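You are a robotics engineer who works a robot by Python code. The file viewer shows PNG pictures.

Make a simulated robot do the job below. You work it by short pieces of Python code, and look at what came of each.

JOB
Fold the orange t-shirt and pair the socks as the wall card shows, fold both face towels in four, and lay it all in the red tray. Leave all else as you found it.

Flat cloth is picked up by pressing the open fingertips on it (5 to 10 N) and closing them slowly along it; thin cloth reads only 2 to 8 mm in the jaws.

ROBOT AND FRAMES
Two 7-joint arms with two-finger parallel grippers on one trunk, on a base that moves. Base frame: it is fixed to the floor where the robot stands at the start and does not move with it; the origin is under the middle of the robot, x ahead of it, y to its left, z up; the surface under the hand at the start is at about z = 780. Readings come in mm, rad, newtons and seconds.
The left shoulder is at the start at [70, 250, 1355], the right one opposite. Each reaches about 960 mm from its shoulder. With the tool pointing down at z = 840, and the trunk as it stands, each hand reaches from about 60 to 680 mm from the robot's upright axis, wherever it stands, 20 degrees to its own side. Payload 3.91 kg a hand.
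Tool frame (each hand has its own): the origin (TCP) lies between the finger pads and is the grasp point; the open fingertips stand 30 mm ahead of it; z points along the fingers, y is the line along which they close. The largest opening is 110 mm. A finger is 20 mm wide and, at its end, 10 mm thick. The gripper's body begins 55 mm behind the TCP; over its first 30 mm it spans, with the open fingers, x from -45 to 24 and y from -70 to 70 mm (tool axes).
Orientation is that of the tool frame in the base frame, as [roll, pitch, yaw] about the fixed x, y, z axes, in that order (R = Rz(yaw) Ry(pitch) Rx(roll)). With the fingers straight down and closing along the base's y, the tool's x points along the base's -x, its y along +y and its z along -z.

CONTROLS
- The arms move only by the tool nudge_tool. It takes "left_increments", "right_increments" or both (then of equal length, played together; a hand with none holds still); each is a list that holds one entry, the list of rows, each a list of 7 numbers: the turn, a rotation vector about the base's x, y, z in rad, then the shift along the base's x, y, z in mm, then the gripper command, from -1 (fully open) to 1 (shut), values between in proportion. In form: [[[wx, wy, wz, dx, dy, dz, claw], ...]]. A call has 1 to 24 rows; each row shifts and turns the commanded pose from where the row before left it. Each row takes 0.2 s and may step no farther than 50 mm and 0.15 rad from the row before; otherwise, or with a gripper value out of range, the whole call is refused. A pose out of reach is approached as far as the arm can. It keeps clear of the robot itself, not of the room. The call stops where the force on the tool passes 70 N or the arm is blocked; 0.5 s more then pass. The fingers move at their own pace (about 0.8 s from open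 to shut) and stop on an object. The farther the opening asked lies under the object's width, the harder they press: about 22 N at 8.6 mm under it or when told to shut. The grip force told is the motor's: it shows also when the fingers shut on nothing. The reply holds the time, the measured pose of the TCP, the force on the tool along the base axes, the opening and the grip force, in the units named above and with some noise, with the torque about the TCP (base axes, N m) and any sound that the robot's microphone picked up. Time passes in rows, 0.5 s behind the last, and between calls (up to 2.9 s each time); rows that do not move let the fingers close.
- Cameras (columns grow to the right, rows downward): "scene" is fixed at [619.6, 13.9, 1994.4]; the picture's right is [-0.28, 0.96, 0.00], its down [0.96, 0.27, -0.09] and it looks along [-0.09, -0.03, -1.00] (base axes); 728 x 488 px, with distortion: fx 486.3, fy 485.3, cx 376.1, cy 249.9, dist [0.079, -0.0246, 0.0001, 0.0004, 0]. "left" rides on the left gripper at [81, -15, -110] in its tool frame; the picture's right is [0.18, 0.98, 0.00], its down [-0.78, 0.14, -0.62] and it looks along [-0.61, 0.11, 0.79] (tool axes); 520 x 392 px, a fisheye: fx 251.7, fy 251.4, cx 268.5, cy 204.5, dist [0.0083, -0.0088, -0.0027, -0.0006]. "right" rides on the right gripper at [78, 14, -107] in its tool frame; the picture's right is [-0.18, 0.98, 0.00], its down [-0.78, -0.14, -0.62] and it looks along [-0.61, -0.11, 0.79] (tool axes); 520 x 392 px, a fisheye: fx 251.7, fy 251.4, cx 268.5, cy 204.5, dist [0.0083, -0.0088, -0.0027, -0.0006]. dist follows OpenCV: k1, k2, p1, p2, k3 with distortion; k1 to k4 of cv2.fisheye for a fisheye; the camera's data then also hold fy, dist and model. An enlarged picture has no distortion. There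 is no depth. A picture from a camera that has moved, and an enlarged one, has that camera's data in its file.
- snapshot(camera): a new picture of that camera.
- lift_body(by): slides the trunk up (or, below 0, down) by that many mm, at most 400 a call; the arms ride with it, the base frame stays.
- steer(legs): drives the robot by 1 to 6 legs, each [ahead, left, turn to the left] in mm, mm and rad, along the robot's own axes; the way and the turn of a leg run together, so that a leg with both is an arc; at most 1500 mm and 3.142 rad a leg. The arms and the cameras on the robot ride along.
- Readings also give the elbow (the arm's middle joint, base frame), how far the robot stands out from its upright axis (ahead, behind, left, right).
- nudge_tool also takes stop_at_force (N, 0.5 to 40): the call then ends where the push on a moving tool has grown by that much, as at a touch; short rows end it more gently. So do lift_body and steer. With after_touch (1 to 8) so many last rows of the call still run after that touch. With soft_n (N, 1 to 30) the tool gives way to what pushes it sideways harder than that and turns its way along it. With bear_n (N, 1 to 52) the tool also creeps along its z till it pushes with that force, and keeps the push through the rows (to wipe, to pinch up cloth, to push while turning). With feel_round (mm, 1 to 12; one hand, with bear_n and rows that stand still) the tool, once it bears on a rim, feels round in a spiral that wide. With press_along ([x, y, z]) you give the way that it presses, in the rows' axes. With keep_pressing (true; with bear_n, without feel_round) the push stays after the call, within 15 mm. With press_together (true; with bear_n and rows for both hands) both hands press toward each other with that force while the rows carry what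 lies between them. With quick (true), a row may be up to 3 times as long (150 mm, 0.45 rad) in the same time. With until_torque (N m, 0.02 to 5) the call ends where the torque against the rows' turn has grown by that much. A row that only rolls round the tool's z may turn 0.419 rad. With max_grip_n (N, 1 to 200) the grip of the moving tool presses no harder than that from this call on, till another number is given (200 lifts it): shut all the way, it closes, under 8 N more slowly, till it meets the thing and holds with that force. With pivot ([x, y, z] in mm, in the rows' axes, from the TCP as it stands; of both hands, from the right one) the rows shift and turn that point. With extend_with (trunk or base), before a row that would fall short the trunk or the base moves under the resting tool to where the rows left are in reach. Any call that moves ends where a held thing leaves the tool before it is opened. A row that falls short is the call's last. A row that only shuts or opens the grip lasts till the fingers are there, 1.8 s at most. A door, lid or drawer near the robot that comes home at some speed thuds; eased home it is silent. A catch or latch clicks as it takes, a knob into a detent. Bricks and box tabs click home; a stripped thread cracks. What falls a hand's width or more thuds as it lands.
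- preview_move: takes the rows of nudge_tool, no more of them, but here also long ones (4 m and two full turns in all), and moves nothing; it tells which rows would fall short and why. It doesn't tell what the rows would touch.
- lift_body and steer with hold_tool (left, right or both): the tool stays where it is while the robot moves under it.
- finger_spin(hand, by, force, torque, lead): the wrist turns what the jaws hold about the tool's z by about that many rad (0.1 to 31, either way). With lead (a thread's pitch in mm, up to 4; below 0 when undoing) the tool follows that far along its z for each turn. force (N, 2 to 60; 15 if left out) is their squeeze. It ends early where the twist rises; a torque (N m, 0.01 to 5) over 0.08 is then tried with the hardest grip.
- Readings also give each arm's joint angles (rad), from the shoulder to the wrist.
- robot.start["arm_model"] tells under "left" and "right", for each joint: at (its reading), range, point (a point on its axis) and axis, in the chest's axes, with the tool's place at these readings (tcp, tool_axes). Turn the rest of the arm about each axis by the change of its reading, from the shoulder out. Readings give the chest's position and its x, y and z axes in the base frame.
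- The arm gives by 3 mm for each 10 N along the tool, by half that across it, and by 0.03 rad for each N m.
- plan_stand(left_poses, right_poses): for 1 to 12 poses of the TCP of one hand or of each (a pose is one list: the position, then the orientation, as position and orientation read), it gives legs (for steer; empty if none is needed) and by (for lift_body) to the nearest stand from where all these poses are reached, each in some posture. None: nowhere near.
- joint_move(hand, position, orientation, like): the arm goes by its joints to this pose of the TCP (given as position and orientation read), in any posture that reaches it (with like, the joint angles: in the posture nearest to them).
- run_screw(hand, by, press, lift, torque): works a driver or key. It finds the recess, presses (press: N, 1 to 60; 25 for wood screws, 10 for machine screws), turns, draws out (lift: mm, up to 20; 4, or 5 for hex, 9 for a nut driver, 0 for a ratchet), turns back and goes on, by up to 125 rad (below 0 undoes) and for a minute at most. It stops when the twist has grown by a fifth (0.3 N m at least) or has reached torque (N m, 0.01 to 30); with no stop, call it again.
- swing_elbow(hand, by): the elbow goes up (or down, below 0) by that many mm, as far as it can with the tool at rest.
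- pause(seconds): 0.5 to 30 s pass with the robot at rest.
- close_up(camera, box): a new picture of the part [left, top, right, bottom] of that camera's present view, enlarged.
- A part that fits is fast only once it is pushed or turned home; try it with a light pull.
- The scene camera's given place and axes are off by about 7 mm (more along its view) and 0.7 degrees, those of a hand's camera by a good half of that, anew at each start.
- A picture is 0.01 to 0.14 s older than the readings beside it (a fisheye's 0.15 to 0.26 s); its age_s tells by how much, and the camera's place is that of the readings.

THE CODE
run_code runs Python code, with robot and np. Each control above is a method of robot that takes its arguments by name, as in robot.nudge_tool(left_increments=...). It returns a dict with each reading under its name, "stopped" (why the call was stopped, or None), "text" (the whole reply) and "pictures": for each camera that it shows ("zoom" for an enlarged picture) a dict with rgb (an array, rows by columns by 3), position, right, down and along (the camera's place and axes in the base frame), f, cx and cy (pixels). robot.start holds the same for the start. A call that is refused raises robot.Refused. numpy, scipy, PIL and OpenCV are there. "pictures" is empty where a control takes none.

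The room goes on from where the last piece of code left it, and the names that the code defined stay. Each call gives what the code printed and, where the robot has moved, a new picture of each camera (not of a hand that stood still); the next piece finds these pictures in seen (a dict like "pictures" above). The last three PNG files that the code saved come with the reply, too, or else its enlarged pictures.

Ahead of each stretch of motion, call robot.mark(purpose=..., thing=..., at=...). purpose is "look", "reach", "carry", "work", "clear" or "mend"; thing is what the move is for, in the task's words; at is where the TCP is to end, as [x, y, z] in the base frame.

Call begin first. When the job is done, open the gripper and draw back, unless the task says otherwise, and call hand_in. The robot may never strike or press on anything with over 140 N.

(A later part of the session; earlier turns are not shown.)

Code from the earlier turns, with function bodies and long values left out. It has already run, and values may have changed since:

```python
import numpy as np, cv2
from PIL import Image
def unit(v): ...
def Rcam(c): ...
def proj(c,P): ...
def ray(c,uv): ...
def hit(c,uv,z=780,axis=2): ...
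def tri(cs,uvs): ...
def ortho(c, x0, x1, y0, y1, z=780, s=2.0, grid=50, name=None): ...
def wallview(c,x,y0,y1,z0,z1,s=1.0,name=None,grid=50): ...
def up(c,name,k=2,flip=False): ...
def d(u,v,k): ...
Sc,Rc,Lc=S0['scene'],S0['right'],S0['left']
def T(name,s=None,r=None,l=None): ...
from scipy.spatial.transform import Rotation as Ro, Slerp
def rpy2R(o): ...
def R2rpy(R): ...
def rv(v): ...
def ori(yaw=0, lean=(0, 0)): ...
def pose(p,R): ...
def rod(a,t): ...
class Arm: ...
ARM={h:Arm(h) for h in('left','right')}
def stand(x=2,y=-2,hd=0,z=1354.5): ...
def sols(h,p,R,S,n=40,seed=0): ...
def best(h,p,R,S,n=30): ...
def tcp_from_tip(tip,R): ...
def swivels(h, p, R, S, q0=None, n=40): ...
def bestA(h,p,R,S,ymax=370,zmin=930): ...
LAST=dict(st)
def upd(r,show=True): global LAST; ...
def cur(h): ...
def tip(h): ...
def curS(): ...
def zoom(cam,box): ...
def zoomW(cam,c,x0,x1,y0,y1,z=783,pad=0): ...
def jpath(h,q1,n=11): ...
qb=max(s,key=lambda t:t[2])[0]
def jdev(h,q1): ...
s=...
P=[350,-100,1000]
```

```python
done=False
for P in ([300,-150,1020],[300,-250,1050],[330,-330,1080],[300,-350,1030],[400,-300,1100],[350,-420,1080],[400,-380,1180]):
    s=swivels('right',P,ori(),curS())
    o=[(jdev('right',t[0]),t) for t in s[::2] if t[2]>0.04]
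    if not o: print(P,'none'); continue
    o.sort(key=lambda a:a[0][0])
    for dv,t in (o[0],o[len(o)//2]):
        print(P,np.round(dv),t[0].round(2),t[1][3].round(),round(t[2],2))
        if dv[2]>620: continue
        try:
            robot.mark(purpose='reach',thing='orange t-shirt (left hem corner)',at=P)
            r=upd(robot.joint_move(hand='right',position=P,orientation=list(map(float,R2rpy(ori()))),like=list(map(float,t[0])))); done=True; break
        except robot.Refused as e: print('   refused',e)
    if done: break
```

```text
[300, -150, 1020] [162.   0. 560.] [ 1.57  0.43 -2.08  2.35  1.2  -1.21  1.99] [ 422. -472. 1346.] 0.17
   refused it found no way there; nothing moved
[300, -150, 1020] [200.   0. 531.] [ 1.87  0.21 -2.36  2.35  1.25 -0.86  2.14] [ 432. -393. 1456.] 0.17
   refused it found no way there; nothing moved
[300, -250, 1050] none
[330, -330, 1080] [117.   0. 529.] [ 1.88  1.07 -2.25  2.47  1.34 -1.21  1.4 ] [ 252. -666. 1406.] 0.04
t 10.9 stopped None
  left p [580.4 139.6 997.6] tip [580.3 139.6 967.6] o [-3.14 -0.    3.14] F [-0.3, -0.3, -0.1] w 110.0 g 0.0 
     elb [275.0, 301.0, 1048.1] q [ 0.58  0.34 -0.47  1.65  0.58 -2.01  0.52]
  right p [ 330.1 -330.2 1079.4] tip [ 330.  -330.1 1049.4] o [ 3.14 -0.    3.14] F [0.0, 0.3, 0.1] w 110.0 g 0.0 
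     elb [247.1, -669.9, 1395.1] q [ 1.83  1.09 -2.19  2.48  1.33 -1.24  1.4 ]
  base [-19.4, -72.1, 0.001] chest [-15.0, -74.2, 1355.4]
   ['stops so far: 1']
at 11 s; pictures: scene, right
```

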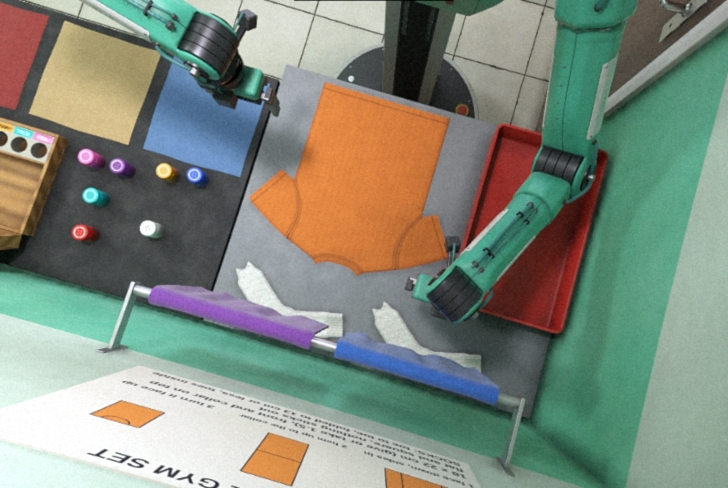

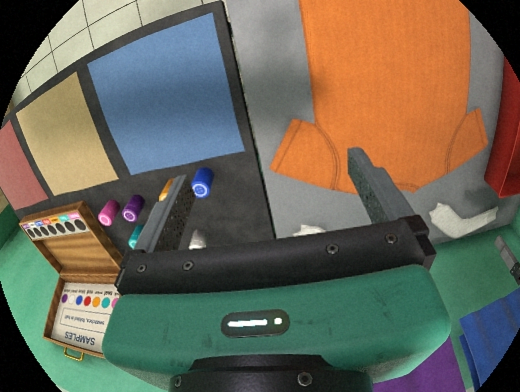

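```python
from scipy.interpolate import PchipInterpolator
W={'left':110.,'right':110.}
def claw(w): return float(np.clip(1-w/55.,-1,1))
def dense(h,wps,n=200):
    # wps: list of (tip, R or None, width or None); evenly spaced in the parameter
    p0,R0=cur(h); P=[tip(h)];Rs=[R0];Ws=[W[h]]
    for w in wps:
        P.append(np.array(w[0],float) if w[0] is not None else P[-1]); Rs.append(w[1] if len(w)>1 and w[1] is not None else Rs[-1]); Ws.append(w[2] if len(w)>2 and w[2] is not None else Ws[-1])
    return np.array(P),Ro.from_matrix(np.array(Rs)),np.array(Ws)
def mkrows(paths,v=40,wv=0.12,ease=True,smooth=True,minrows=1):
    D={h:dense(h,w) for h,w in paths.items()}; K=len(next(iter(paths.values())))
    cost=np.zeros(K)
    for h,(P,R,Ws) in D.items():
        assert len(P)==K+1
        tc=P-30*R.as_matrix()[:,:,2]
        cost=np.maximum(cost,np.maximum(np.linalg.norm(np.diff(tc,axis=0),axis=1)/v,(R[1:]*R[:-1].inv()).magnitude()/wv))
    cost=np.maximum(cost,0.05); T=np.r_[0,np.cumsum(cost)]
    n=max(minrows,int(np.ceil(T[-1]+(1 if ease else 0))))
    while True:
        wt=np.ones(n)
        if ease and n>=4: wt[0]=0.6; wt[-1]=0.45; wt[-2]=0.85
        ts=np.r_[0,np.cumsum(wt)]/wt.sum()*T[-1]; ts=np.clip(ts,0,T[-1])
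        out={}; ok=True; track={}
        for h,(P,R,Ws) in D.items():
            Pi=PchipInterpolator(T,P)(ts) if smooth and K>1 else np.array([np.interp(ts,T,P[:,i]) for i in range(3)]).T
            Ri=Slerp(T,R)(ts); wi=np.interp(ts,T,Ws); tc=Pi-30*Ri.as_matrix()[:,:,2]
            dp=np.diff(tc,axis=0); dr=(Ri[1:]*Ri[:-1].inv()).as_rotvec()
            if np.linalg.norm(dp,axis=1).max()>49 or np.linalg.norm(dr,axis=1).max()>0.148: ok=False
            out[h]=[list(map(float,np.r_[dr[i],dp[i],claw(wi[i+1])])) for i in range(n)]; track[h]=(tc,Ri)
        if ok: return out,track
        n+=1
def sim(h,track):
    c,C=curS(); q=np.array(LAST[h+'_joint angles']); E=[];M=[];worst=0
    for p,R in zip(track[0],track[1].as_matrix()):
        q,e,pts=ARM[h].ik(C.T@(p-c),C.T@R,q); E.append(C@pts[3]+c); M.append(np.min(np.r_[q-ARM[h].lim[:,0],ARM[h].lim[:,1]-q])); worst=max(worst,e)
    E=np.array(E); print('  sim',h,'elb end',E[-1].round(),'ymax',E[:,1].max().round(),'zmin',E[:,2].min().round(),'margin',round(min(M),2),'err',round(worst,1),'q',q.round(2))
def pv(paths,**k):
    rows,tr=mkrows(paths,**k); n=len(next(iter(rows.values()))); print('rows',n)
    for h in rows: sim(h,tr[h])
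    if n>24:
        idx=np.unique(np.linspace(0,n,25).round().astype(int)); rr={}
        for h in rows:
            tc,Ri=tr[h]; tc=tc[idx];Ri=Ri[idx]; dp=np.diff(tc,axis=0); dr=(Ri[1:]*Ri[:-1].inv()).as_rotvec()
            rr[h]=[list(map(float,np.r_[dr[i],dp[i],rows[h][idx[i+1]-1][6]])) for i in range(len(dp))]
        rows=rr
    t=robot.preview_move(**{h+'_increments':[rows[h]] for h in rows})['text']; print('  preview:',t); return 'short' not in t
def send(rows,show=True,**kw):
    n=len(next(iter(rows.values()))); m=int(np.ceil(n/24)); cut=np.linspace(0,n,m+1).round().astype(int)
    for i in range(m):
        r=robot.nudge_tool(**{h+'_increments':[rows[h][cut[i]:cut[i+1]]] for h in rows},**kw)
        for h in rows: W[h]=55*(1-rows[h][cut[i+1]-1][6])
        upd(r,show and (i==m-1 or bool(r['stopped'])))
        if r['stopped']: break
    return r
def go(paths,v=40,wv=0.12,ease=True,smooth=True,minrows=1,**kw):
    rows,tr=mkrows(paths,v,wv,ease,smooth,minrows); return send(rows,**kw)
S2=dict(seen)
paths={'left':[([510,140,900],ori(15),60),([458,134,835],ori(25),36)],'right':[([250,-120,920],ori(),60),([156,47,835],ori(),36)]}
if pv(paths):
    robot.mark(purpose='reach',thing='orange t-shirt (left sleeve and left hem corner)',at=[458,134,865])
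    r=go(paths)
```

```text
rows 13
  sim left elb end [133. 296. 982.] ymax 302.0 zmin 982.0 margin 0.0 err 0.3 q [ 0.17  0.32 -0.42  1.81  0.37 -1.82  0.92]
  sim right elb end [ 379. -235. 1145.] ymax -235.0 zmin 1145.0 margin 0.04 err 0.0 q [ 1.03 -0.18 -2.14  1.87  0.91 -1.36  2.28]
  preview: every row is in reach
t 14.6 stopped None
  left p [457.1 135.2 865.8] tip [457.1 135.1 835.8] o [-3.14 -0.   -2.71] F [-0.2, -0.1, 0.0] w 35.0 g 0.0 
     elb [167.9, 367.0, 1023.0] q [ 0.3   0.53 -0.67  1.83  0.6  -1.71  1.15]
  right p [156.3  47.7 865.3] tip [156.4  47.4 835.3] o [-3.13  0.   -3.14] F [0.0, 0.0, 0.2] w 35.0 g 0.0 
     elb [378.1, -234.0, 1142.0] q [ 1.02 -0.18 -2.13  1.88  0.91 -1.38  2.28]
  base [-19.4, -72.1, 0.001] chest [-15.7, -71.4, 1354.2]
   ["left joints allow a turn about the tool's z of: [4.538, -2.443]", "right joints allow a turn about the tool's z of: [1.92, -1.571]", 'stops so far: 1']
at 15 s; pictures: scene, right, left
```

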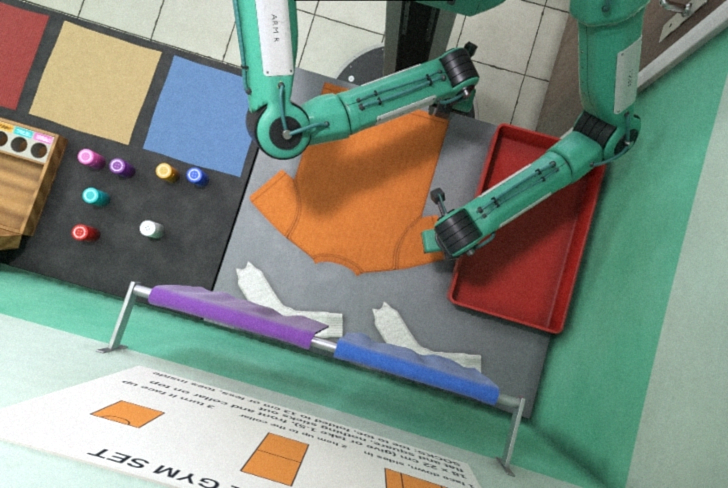

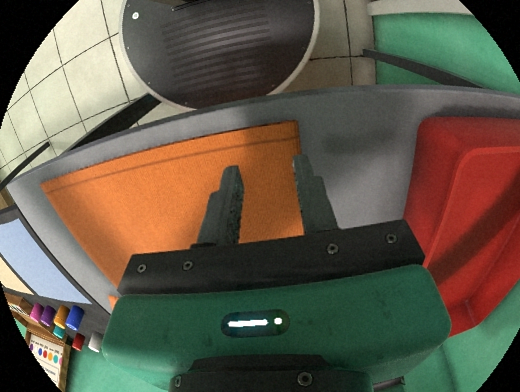

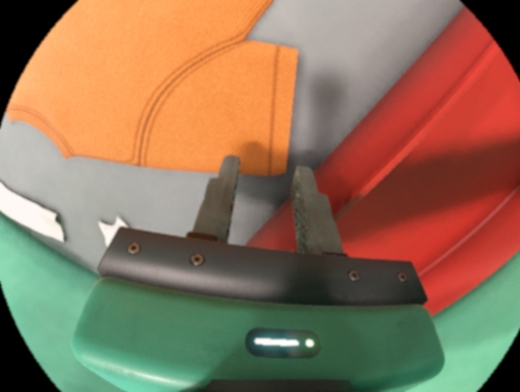

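```python
S3=dict(seen)
def fingers(h,z=None):
    p,R=cur(h); w=LAST[h+'_width']; out=[]
    for sg in(1,-1):
        out.append(np.array([p+R@[sx*10,sg*(w/2+dy),30] for sx,dy in((1,0),(1,10),(-1,10),(-1,0))]))
    return out
def draw_f(h,c,k=1):
    im=np.ascontiguousarray(c['rgb'].copy()); im=cv2.resize(im,None,fx=k,fy=k,interpolation=cv2.INTER_CUBIC)
    for f in fingers(h):
        cv2.polylines(im,[np.round((proj(c,f)+.5)*k-.5).astype(np.int32)],True,(0,255,255),1)
    return im
def topf(c,x0,x1,y0,y1,z=783,s=4,grid=20,hands=('left','right')):
    im=ortho(c,x0,x1,y0,y1,z,s,grid)
    for h in hands:
        for f in fingers(h):
            cv2.polylines(im,[np.round(np.c_[(y1-f[:,1])*s,(x1-f[:,0])*s]).astype(np.int32)],True,(0,255,255),1)
    return im
def save(name,*ims):
    H=max(i.shape[0] for i in ims); Image.fromarray(np.hstack([np.pad(i,((0,H-i.shape[0]),(0,4),(0,0))) for i in ims])).save(name)
zl=zoom('left',[170,30,370,230]); zr=zoom('right',[170,70,370,270])
save('a.png',draw_f('left',zl),draw_f('right',zr))
save('b.png',topf(zl,370,510,60,200),topf(zr,100,240,-20,120))
for nm,uv in [('collarL',(68,157)),('collarR',(9,122)),('armpit',(247,40)),('sleeve low',(298,48)),('sleeve tip',(287,173))]: print(nm,hit(S3['left'],uv,783).round(1))
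for nm,uv in [('hemL',(298,120)),('hemR',(41,185))]: print(nm,hit(S3['right'],uv,783).round(1))
```

```text
collarL [[584.1 -36.  783. ]]
collarR [[ 589.3 -148.4  783. ]]
armpit [[400.6  77.2 783. ]]
sleeve low [[384.4 110.6 783. ]]
sleeve tip [[475.2 168.6 783. ]]
hemL [[144.9  71.4 783. ]]
hemR [[ 144.9 -241.1  783. ]]
at 15 s; pictures: a.png, b.png
```

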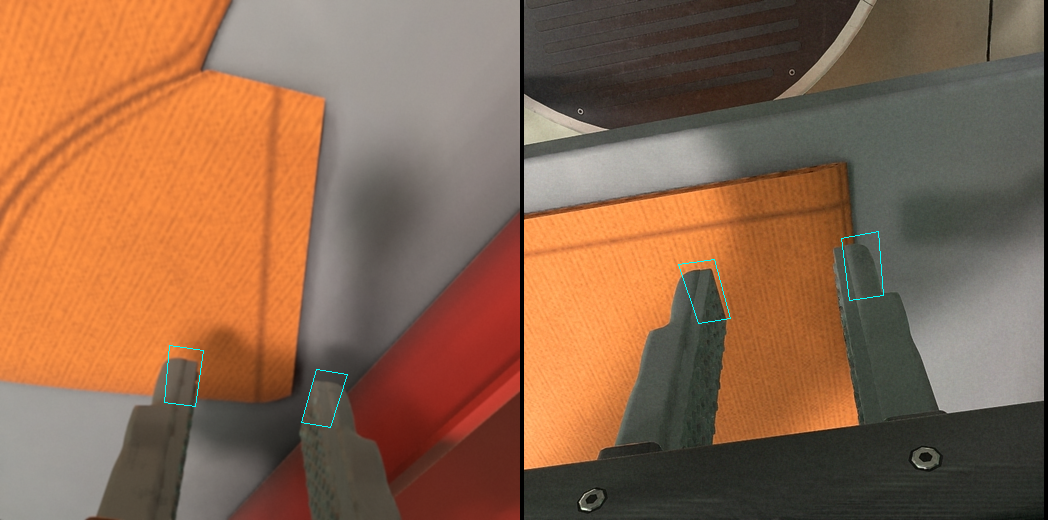

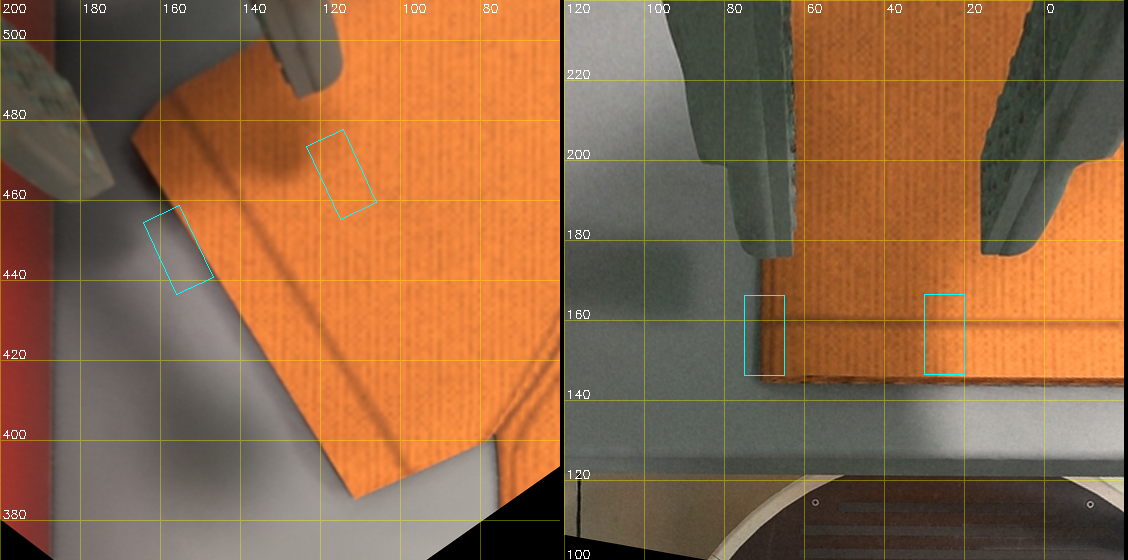

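```python
robot.mark(purpose='reach',thing='orange t-shirt (left sleeve and left hem corner)',at=[474,141,812])
r=go({'left':[([474,141,794],ori(30),36)],'right':[([157,50,794],ori(),36)]},v=20,show=False)
def still(hs,n): return {h:[[0,0,0,0,0,0,claw(W[h])] for i in range(n)] for h in hs}
r=send(still(['left','right'],8),bear_n=7)
```

```text
t 17.6 stopped None
  left p [474.1 140.9 811. ] tip [474.1 140.8 781. ] o [-3.14 -0.   -2.62] F [-1.3, 0.5, 7.4] w 35.2 g 0.1 
     elb [167.0, 350.1, 1013.0] q [ 0.29  0.48 -0.67  1.66  0.55 -1.59  1.16]
  right p [155.9  49.  812.5] tip [156.   49.1 782.5] o [3.14 0.   3.14] F [0.9, 0.2, 6.9] w 35.0 g 0.0 
     elb [353.0, -248.9, 1103.0] q [ 0.9  -0.14 -2.15  1.76  0.8  -1.33  2.21]
  base [-19.4, -72.1, 0.001] chest [-16.7, -71.6, 1354.6]
   ['left_mean force: [-0.26, -0.01, 1.78]', 'right_mean force: [0.33, 0.11, 1.93]', "left joints allow a turn about the tool's z of: [4.712, -2.269]", "right joints allow a turn about the tool's z of: [1.92, -1.571]", 'stops so far: 1']
at 18 s; pictures: scene, right, left
```

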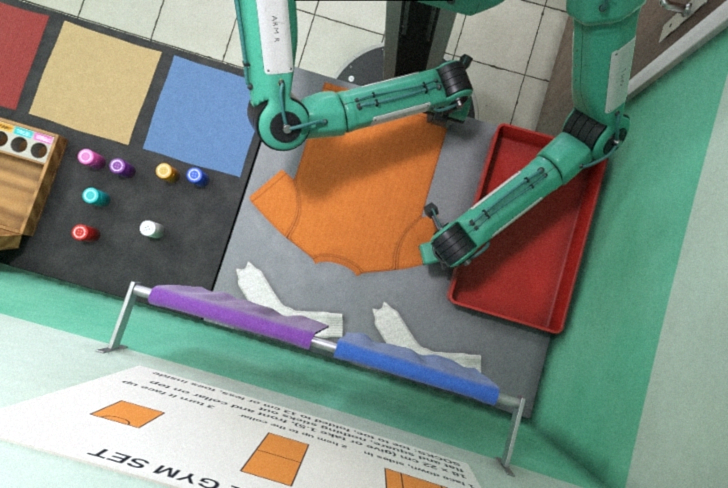

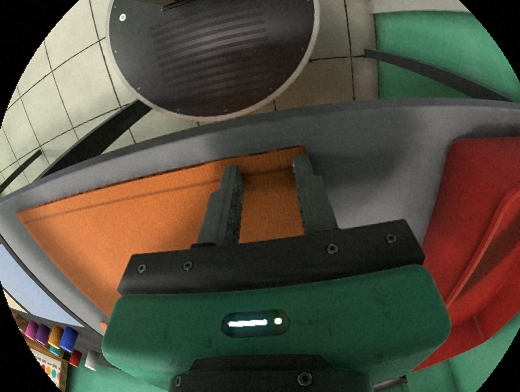

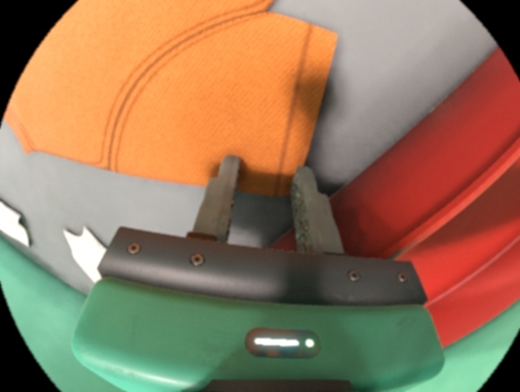

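```python
S4=dict(seen); S4z={'left':zoom('left',[190,90,350,250]),'right':zoom('right',[190,90,350,250])}
def pinch(shift,bear=7,pre=1,step=4.5,post=3):
    # shift: per hand, total xy shift of the hand while the jaws close
    n=int(np.ceil(max(W[h] for h in shift)/step)); rows={}
    for h,s in shift.items():
        s=np.r_[np.array(s,float)[:2],0]/n
        rows[h]=[[0,0,0,0,0,0,claw(W[h])] for i in range(pre)]+[[0,0,0,*map(float,s),claw(W[h]*(1-(i+1)/n))] for i in range(n)]+[[0,0,0,0,0,0,1.0] for i in range(post)]
    return send(rows,bear_n=bear)
robot.mark(purpose='work',thing='orange t-shirt (pinch left sleeve and left hem corner)',at=[480,131,811])
r=pinch({'left':12*np.array([0.5,-0.866]),'right':[0,-12]})
zl=zoom('left',[190,90,350,250]); zr=zoom('right',[190,90,350,250])
save('a.png',S4z['left']['rgb'],S4z['right']['rgb']); save('b.png',zl['rgb'],zr['rgb'])
```

```text
t 21.8 stopped None
  left p [479.9 130.8 811. ] tip [479.9 130.9 781. ] o [ 3.14  0.   -2.62] F [-0.9, 1.4, 6.1] w 5.4 g 3.8 
     elb [173.9, 341.1, 1010.9] q [ 0.3   0.45 -0.68  1.64  0.53 -1.6   1.16]
  right p [156.3  38.4 812.5] tip [156.2  38.6 782.5] o [ 3.14 -0.    3.14] F [-0.2, 2.1, 6.9] w 6.1 g 3.2 
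     elb [355.2, -259.0, 1103.1] q [ 0.91 -0.12 -2.15  1.79  0.79 -1.33  2.21]
  base [-19.4, -72.1, 0.001] chest [-16.5, -71.4, 1354.3]
   ['left_mean force: [-1.09, 1.5, 7.29]', 'right_mean force: [-0.11, 2.07, 6.81]', "left joints allow a turn about the tool's z of: [4.712, -2.269]", "right joints allow a turn about the tool's z of: [2.094, -1.571]", 'stops so far: 1']
at 22 s; pictures: scene, right, left, a.png, b.png
```

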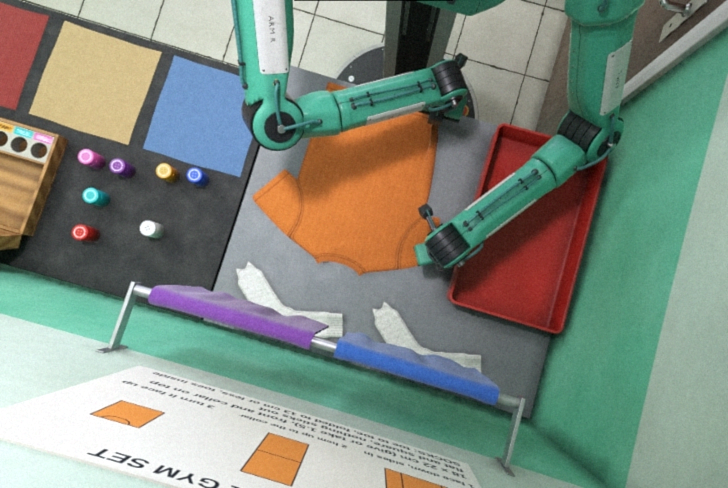

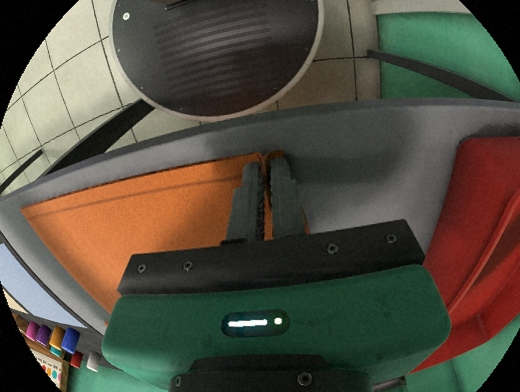

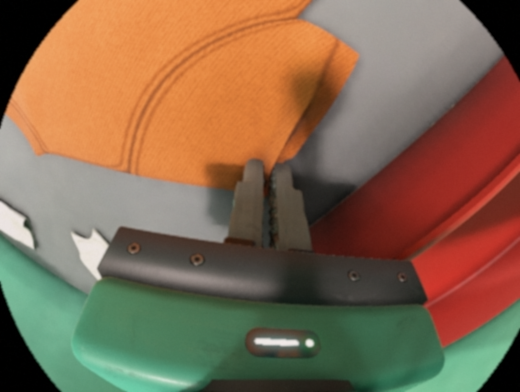

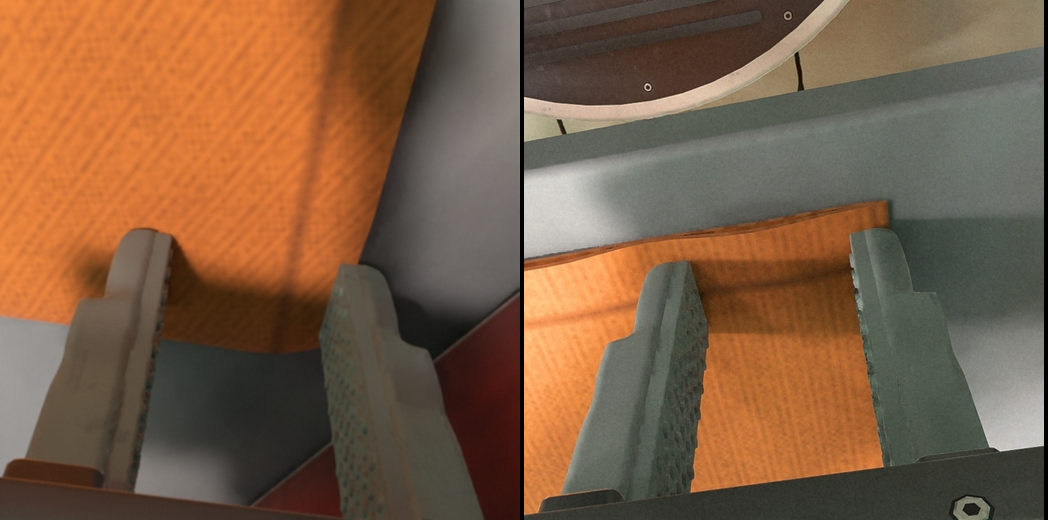

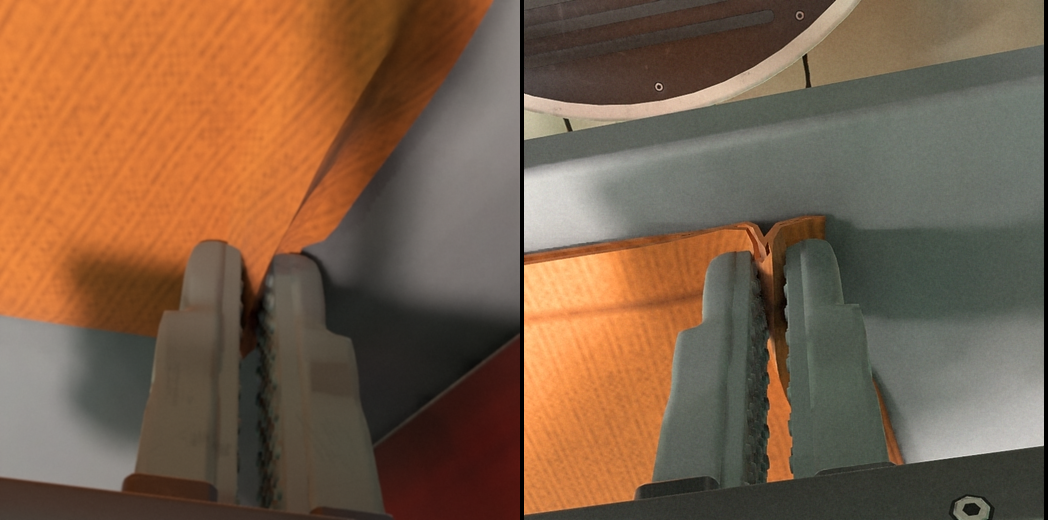

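```python
def outline(c,x0,x1,y0,y1,z=783,s=2,col='orange',eps=4):
    im0=ortho(c,x0,x1,y0,y1,z=z,s=s,grid=0); hsv=cv2.cvtColor(cv2.GaussianBlur(im0,(0,0),1),cv2.COLOR_RGB2HSV)
    H,Sx,V=hsv[...,0].astype(int),hsv[...,1].astype(int),hsv[...,2].astype(int)
    m={'orange':(H>6)&(H<22)&(Sx>110),'blue':(H>100)&(H<122)&(Sx>90),'purple':(H>125)&(H<155)&(Sx>80),'white':(Sx<50)&(V>175)}[col].astype(np.uint8)
    cn=max(cv2.findContours(m,cv2.RETR_EXTERNAL,cv2.CHAIN_APPROX_NONE)[0],key=cv2.contourArea)
    ap=cv2.approxPolyDP(cn,eps,True)[:,0]; pts=np.c_[x1-cn[:,0,1]/s,y1-cn[:,0,0]/s]
    rc=cv2.minAreaRect(pts.astype(np.float32))
    print(' '.join(f'({x1-v/s:.0f},{y1-u/s:.0f})' for u,v in ap)); print('  rect',np.round(rc[0]),np.round(rc[1]),round(rc[2],1),'fill',round(cv2.contourArea(cn)/s/s/(rc[1][0]*rc[1][1]),2))
    return pts
Z=zoomW('scene',Sc,100,620,-390,190); ortho(Z,100,620,-390,190,z=783,s=1.6,name='top.png'); _=outline(Z,100,620,-390,190)
for nm,uv in [('collarL',(39,153)),('armpit',(297,18))]: print(nm,hit(seen['left'],uv,783).round(1))
print(hit(S4['left'],[(30,151),(268,12)],783).round(1))
print(hit(seen['right'],(20,208),783).round(1),hit(S4['right'],(17,213),783).round(1))
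paths={'left':[],'right':[]}
def foldpath(p0,p1,hgt,R0,R1,n=8,zend=None):
    out=[]; sl=Slerp([0,1],Ro.from_matrix([R0,R1])); p0=np.array(p0,float); p1=np.array(p1,float)
    for i in range(1,n+1):
        a=np.pi*i/n; s=0.5*(0.5*(1-np.cos(a)))+0.5*i/n
        hh=0.55*np.sin(a)+0.45*(1-abs(1-2*i/n))
        p=p0+(p1-p0)*s; p[2]+=hgt*hh; out.append((p,sl(i/n).as_matrix(),None))
    return out
paths={'left':foldpath(tip('left'),[481,-108,797],100,cur('left')[1],ori(-30,(-14,-26))),'right':foldpath(tip('right'),[156,-28,797],26,cur('right')[1],ori(0,(0,-35)))}
for a,b in zip(*paths.values()): print(a[0].round(),b[0].round())
pv(paths,v=22,wv=0.09)
```

```text
(475,-349) (529,-263) (570,-166) (584,-148) (573,-124) (570,-89) (574,-59) (586,-40) (570,-17) (543,53) (524,91) (520,92) (478,72) (471,76) (462,92) (452,93) (428,103) (404,84) (398,68) (382,56) (364,73) (347,73) (250,63) (158,46) (154,42) (157,40) (155,32) (158,22) (155,23) (152,16) (142,16) (139,12) (143,-14) (246,-186) (258,-195) (282,-254) (286,-257) (394,-260) (395,-262) (380,-296) (465,-352)
  rect [412. -96.] [382. 502.] 30.2 fill 0.67
collarL [[580.9 -29.6 783. ]]
armpit [[400.2  82.1 783. ]]
[[581.8 -32.2 783. ]
 [401.9  78.8 783. ]]
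[[ 138.5 -228.   783. ]] [[ 142.2 -233.2  783. ]]
[480. 111. 815.] [156.  33. 792.]
[480.  84. 846.] [156.  25. 801.]
[480.  49. 871.] [156.  16. 809.]
[480.  11. 889.] [156.   5. 816.]
[481. -26. 876.] [156.  -5. 814.]
[481. -61. 855.] [156. -15. 810.]
[481. -89. 828.] [156. -23. 804.]
[ 481. -108.  797.] [156. -28. 797.]
rows 17
  sim left elb end [ 302.  140. 1047.] ymax 341.0 zmin 1010.0 margin 0.02 err 0.2 q [ 0.68 -0.05 -1.39  1.23  0.29 -1.81  0.7 ]
  sim right elb end [ 324. -461. 1100.] ymax -259.0 zmin 1100.0 margin 0.29 err 0.2 q [ 0.85  0.4  -2.22  2.08  0.06 -0.78  2.32]
  preview: every row is in reach
at 22 s; pictures: scene, top.png
```

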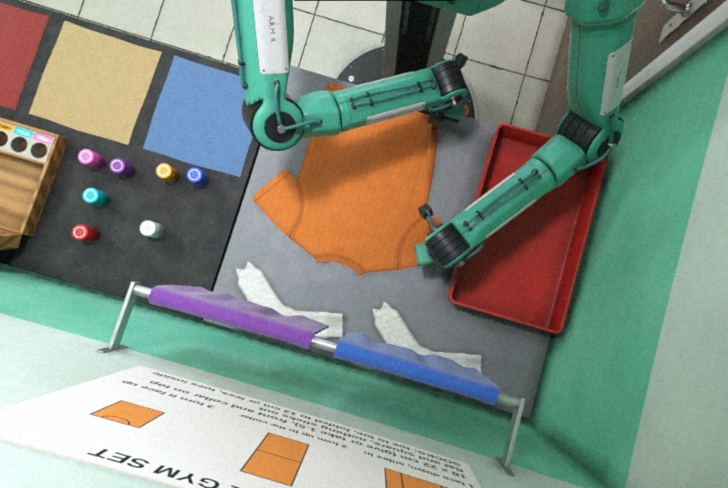

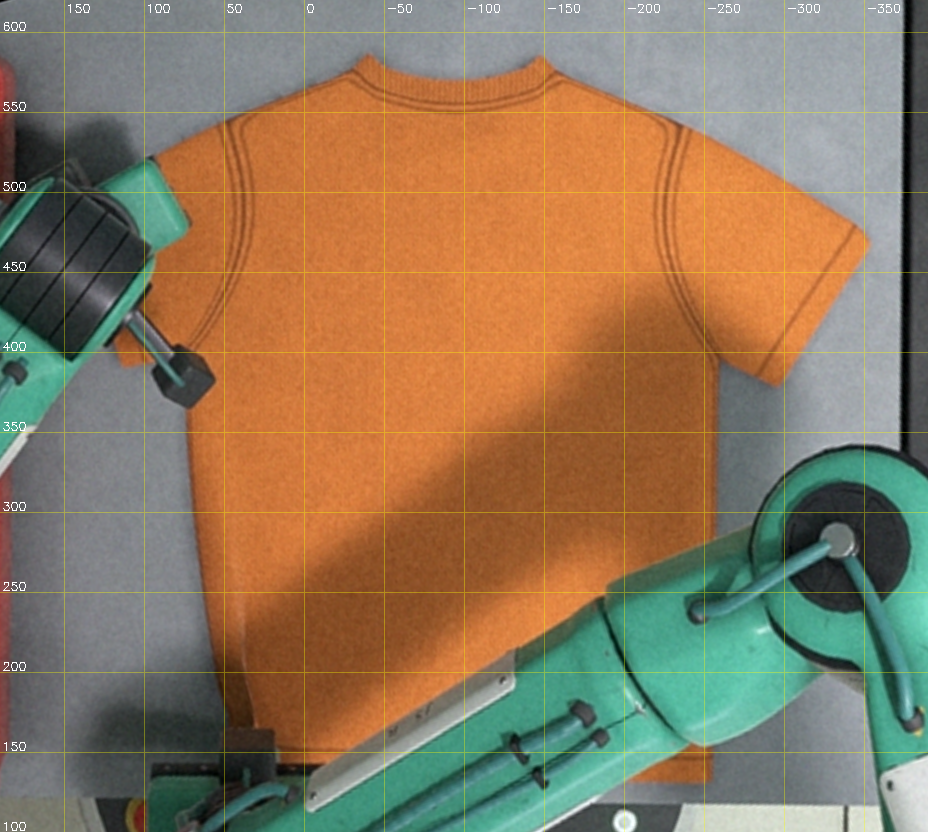

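```python
robot.mark(purpose='work',thing='orange t-shirt (fold left side in)',at=[475,-120,824])
FP=paths
r=go({h:FP[h][:5] for h in FP},v=22,wv=0.09)
```

```text
t 25.0 stopped None
  left p [478.2 -37.2 902.4] tip [481.  -27.9 874. ] o [2.82 0.06 3.02] F [0.0, -0.4, -0.1] w 5.3 g 3.6 
     elb [287.0, 229.2, 1036.0] q [ 0.62  0.18 -1.1   1.62  0.38 -1.98  0.94]
  right p [156.5 -17.9 838.4] tip [156.4  -6.7 810.6] o [ 2.76 -0.    3.14] F [-0.6, -0.4, 0.0] w 4.1 g 22.2 
     elb [358.0, -385.0, 1105.9] q [ 0.92  0.19 -2.2   2.08  0.37 -1.07  2.3 ]
  base [-19.4, -72.1, 0.001] chest [-15.2, -73.3, 1354.3]
   ["left joints allow a turn about the tool's z of: [4.538, -2.094]", "right joints allow a turn about the tool's z of: [2.443, -5.934]", 'stops so far: 1']
at 25 s; pictures: scene, right, left
```

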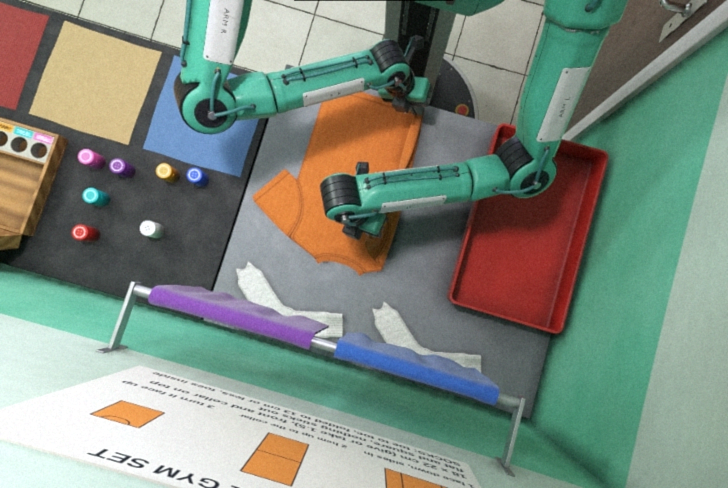

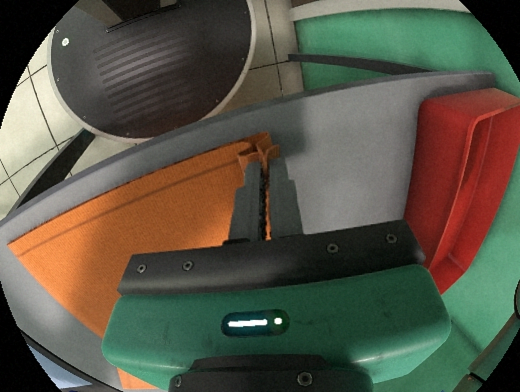

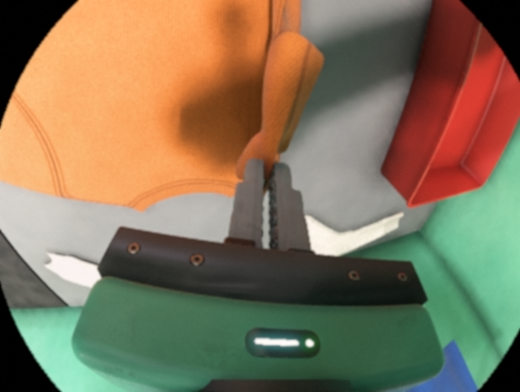

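```python
r=go({h:FP[h][5:] for h in FP},v=20,wv=0.09)
zl=zoom('left',[130,0,400,250]); zr=zoom('right',[190,90,350,250])
save('b.png',zl['rgb'],zr['rgb'])
Z=zoomW('scene',Sc,100,620,-390,190); ortho(Z,100,620,-390,190,z=783,s=1.6,name='top.png'); _=outline(Z,100,620,-390,190)
```

```text
t 27.6 stopped None
  left p [ 473.6 -119.8  822.7] tip [ 480.6 -106.8  796.6] o [ 2.63 -0.02  2.62] F [-0.1, 0.2, 0.1] w 5.3 g 3.6 
     elb [300.1, 142.9, 1043.9] q [ 0.67 -0.04 -1.38  1.26  0.27 -1.82  0.7 ]
  right p [155.4 -44.3 822.6] tip [155.5 -27.  798.1] o [ 2.53  0.   -3.14] F [-1.3, -0.8, 0.4] w 4.1 g 21.9 
     elb [324.8, -458.0, 1096.9] q [ 0.85  0.38 -2.23  2.08  0.04 -0.8   2.34]
  base [-19.4, -72.1, 0.001] chest [-15.5, -74.1, 1354.4]
   ["left joints allow a turn about the tool's z of: [4.189, -1.92]", "right joints allow a turn about the tool's z of: [2.793, -5.934]", 'stops so far: 1']
(358,-4) (358,-10) (414,-169) (420,-168) (422,-164) (418,-162) (428,-138) (450,-110) (458,-112) (458,-123) (476,-102) (488,-106) (494,-112) (486,-127) (492,-138) (478,-168) (490,-176) (494,-182) (474,-218) (458,-222) (450,-236) (446,-254) (448,-264) (442,-279) (430,-290) (387,-299) (393,-306) (470,-352) (482,-341) (524,-270) (568,-168) (584,-148) (574,-132) (568,-102) (570,-70) (576,-51) (584,-38) (576,-30) (564,-5) (560,-2) (513,-0)
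  rect [ 477. -176.] [224. 353.] 2.4 fill 0.53
at 28 s; pictures: scene, right, left, b.png, top.png
```

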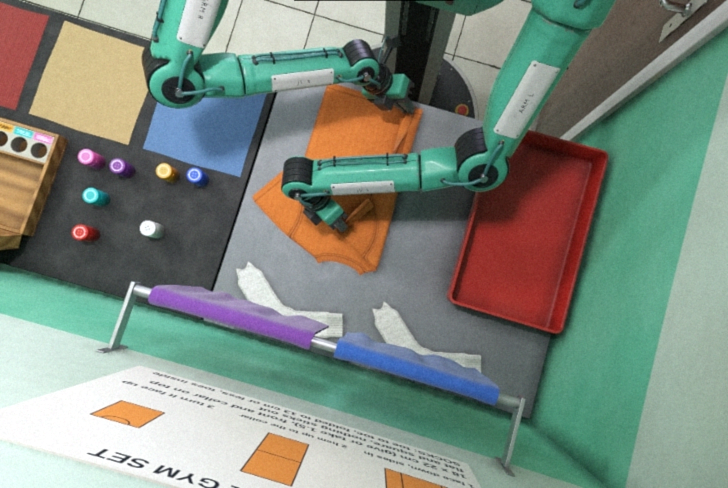

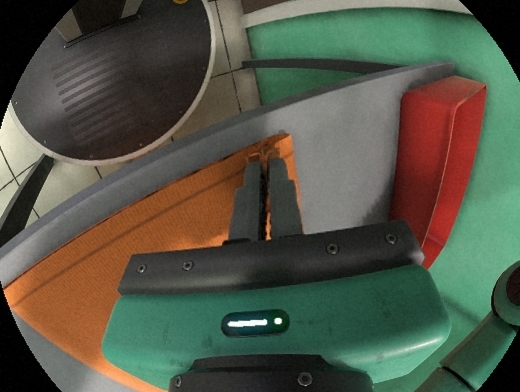

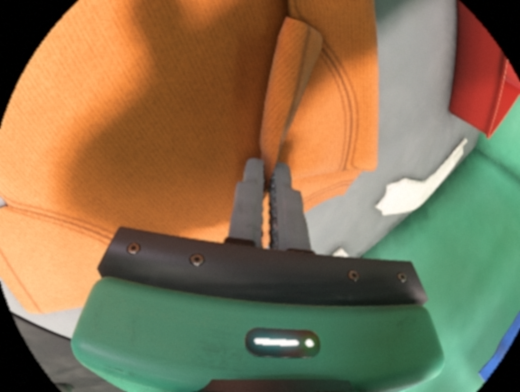

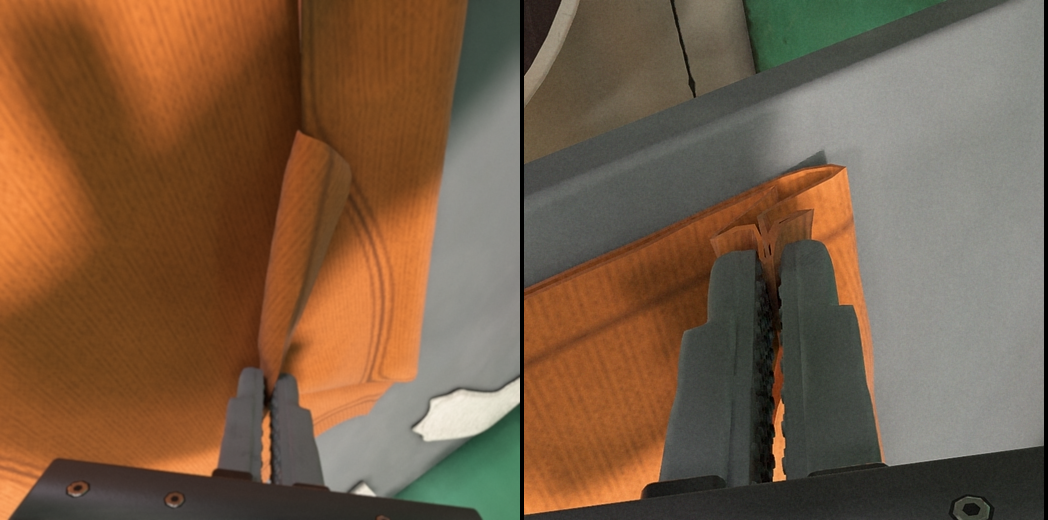

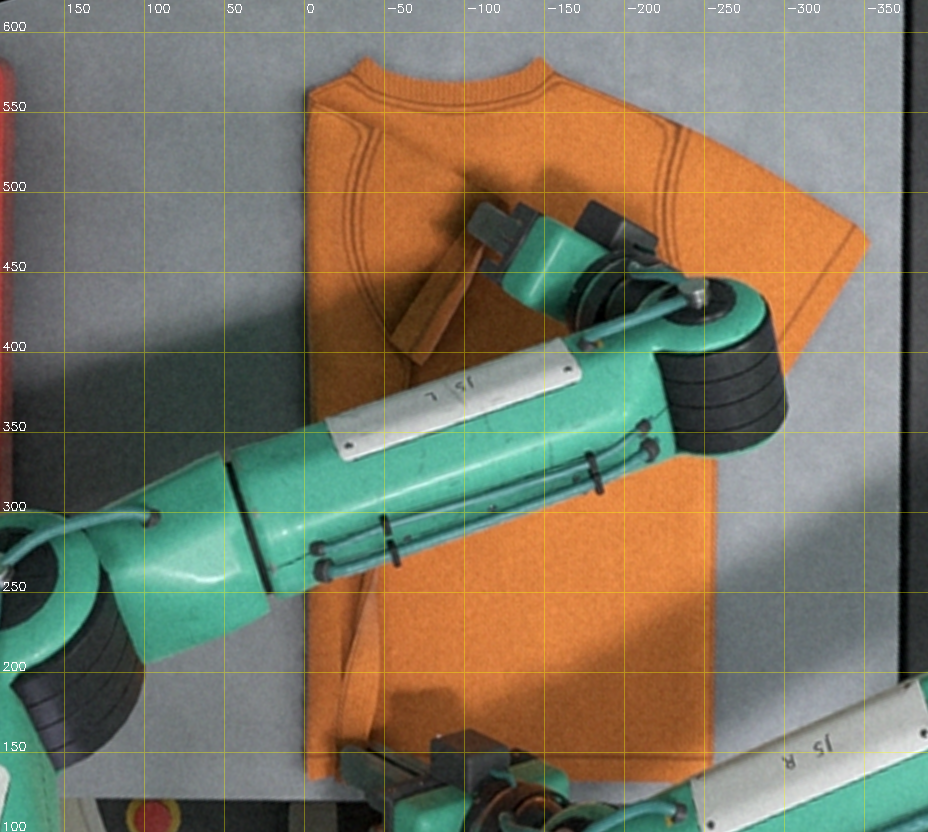

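```python
robot.mark(purpose='clear',thing='orange t-shirt (let go of left side)',at=[450,-165,865])
dl=np.array([-0.5,-0.866,0]); tl=tip('left'); tr_=tip('right')
def Z_(p,z): p=np.array(p,float); p[2]=z; return p
paths={'left':[(Z_(tl+dl*8,799),ori(-30,(-10,-18)),16),(Z_(tl+dl*30,794),ori(-30,(-4,-7)),22),(Z_(tl+dl*58,792),ori(-30),24),(Z_(tl+dl*72,835),ori(-25),36)],
       'right':[(Z_(tr_+[0,-8,0],800),ori(0,(0,-24)),16),(Z_(tr_+[0,-30,0],795),ori(0,(0,-9)),22),(Z_(tr_+[0,-58,0],793),ori(0),24),(Z_(tr_+[0,-76,0],835),ori(0),36)]}
if pv(paths,v=22,wv=0.11): r=go(paths,v=22,wv=0.11)
zl=zoom('left',[160,0,430,250]); zr=zoom('right',[220,50,420,250])
save('b.png',zl['rgb'],zr['rgb'])
Z=zoomW('scene',Sc,100,620,-390,190); ortho(Z,100,620,-390,190,z=783,s=1.6,name='top.png')
```

```text
rows 9
  sim left elb end [ 279.  161. 1026.] ymax 172.0 zmin 1024.0 margin 0.19 err 0.2 q [ 0.59  0.01 -1.13  1.45  0.53 -1.69  0.7 ]
  sim right elb end [ 388. -377. 1147.] ymax -362.0 zmin 1099.0 margin 0.29 err 0.3 q [ 1.05  0.17 -2.25  2.2   0.69 -1.36  2.31]
  preview: every row is in reach
t 30.9 stopped None
  left p [ 444.5 -169.4  865.5] tip [ 444.5 -169.4  835.5] o [-3.14 -0.    2.7 ] F [-0.1, -0.3, 0.1] w 36.6 g 0.0 
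     elb [280.9, 164.1, 1027.1] q [ 0.59  0.01 -1.15  1.46  0.54 -1.7   0.71]
  right p [ 155.5 -103.6  864.6] tip [ 155.5 -103.8  834.6] o [-3.14  0.    3.14] F [-0.1, -0.1, -0.2] w 36.7 g 0.1 
     elb [386.0, -376.0, 1142.1] q [ 1.04  0.17 -2.24  2.2   0.69 -1.39  2.31]
  base [-19.4, -72.1, 0.001] chest [-15.3, -73.7, 1354.2]
   ["left joints allow a turn about the tool's z of: [4.189, -1.396]", "right joints allow a turn about the tool's z of: [2.618, -5.76]", 'stops so far: 1']
at 31 s; pictures: scene, right, left, b.png, top.png
```

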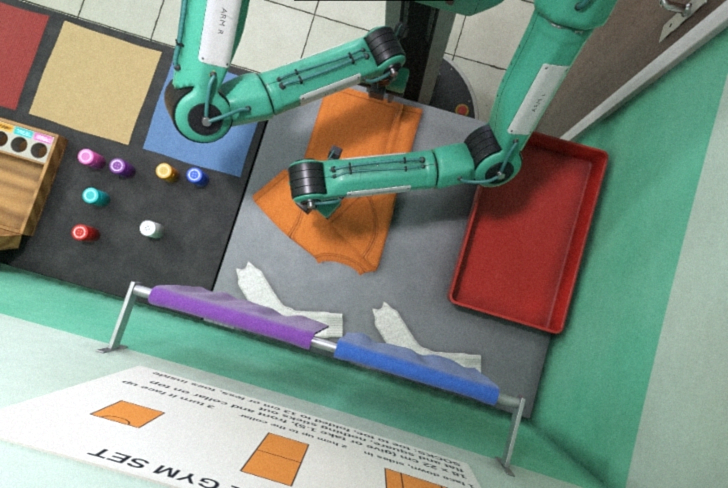

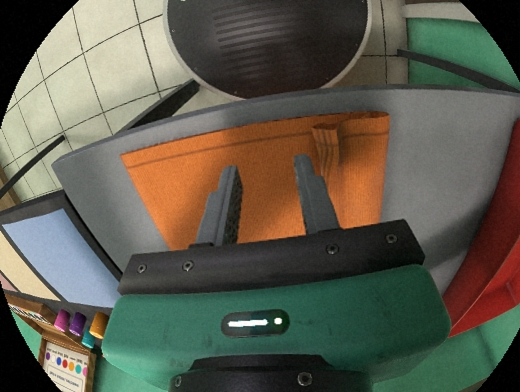

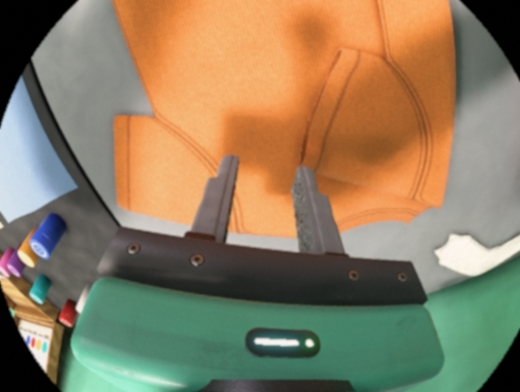

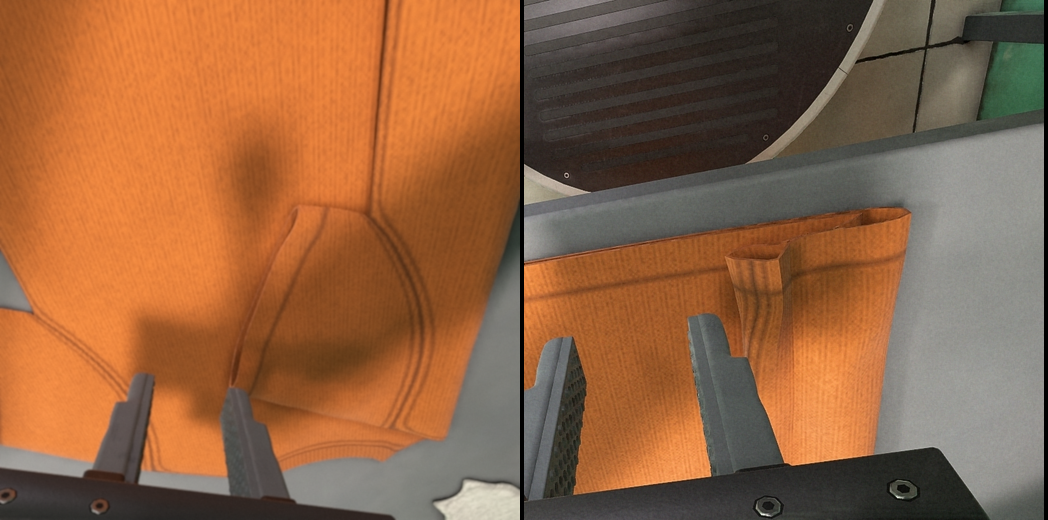

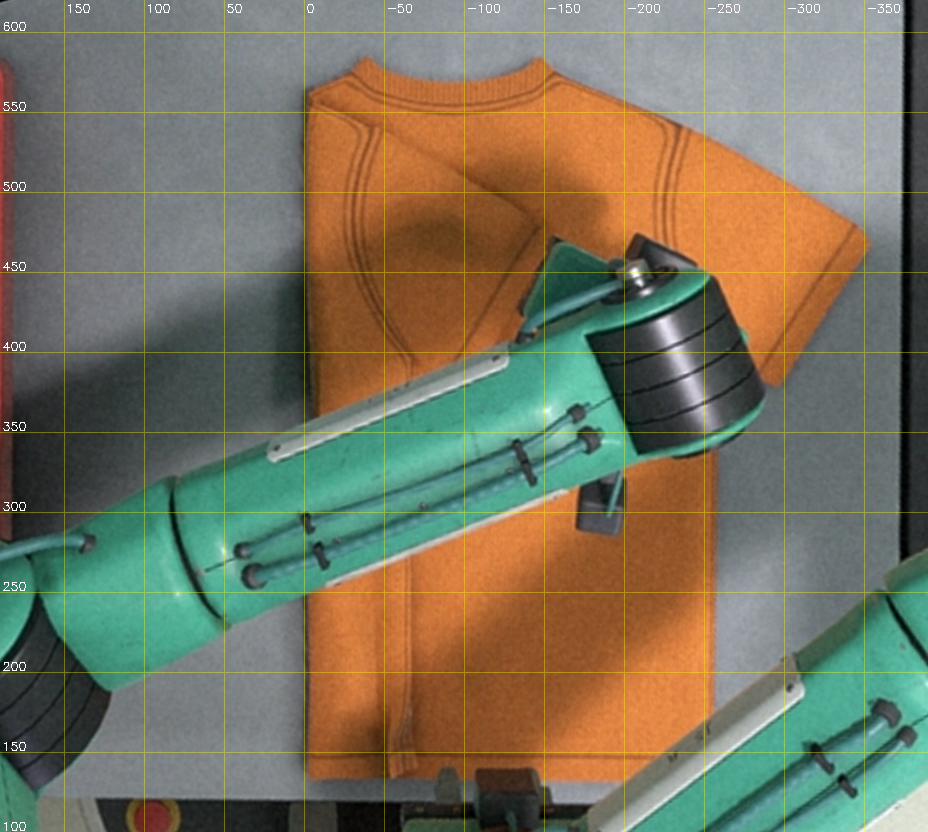

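```python
zr=zoom('right',[300,95,400,195]); zs_=zoomW('scene',Sc,120,260,-130,10)
save('a.png',zr['rgb'],ortho(zs_,120,260,-130,10,785,4,20))
save('b.png',ortho(zoom('right',[100,80,420,260]),120,300,-270,30,785,3.5,20))
```

```text
at 31 s; pictures: a.png, b.png
```

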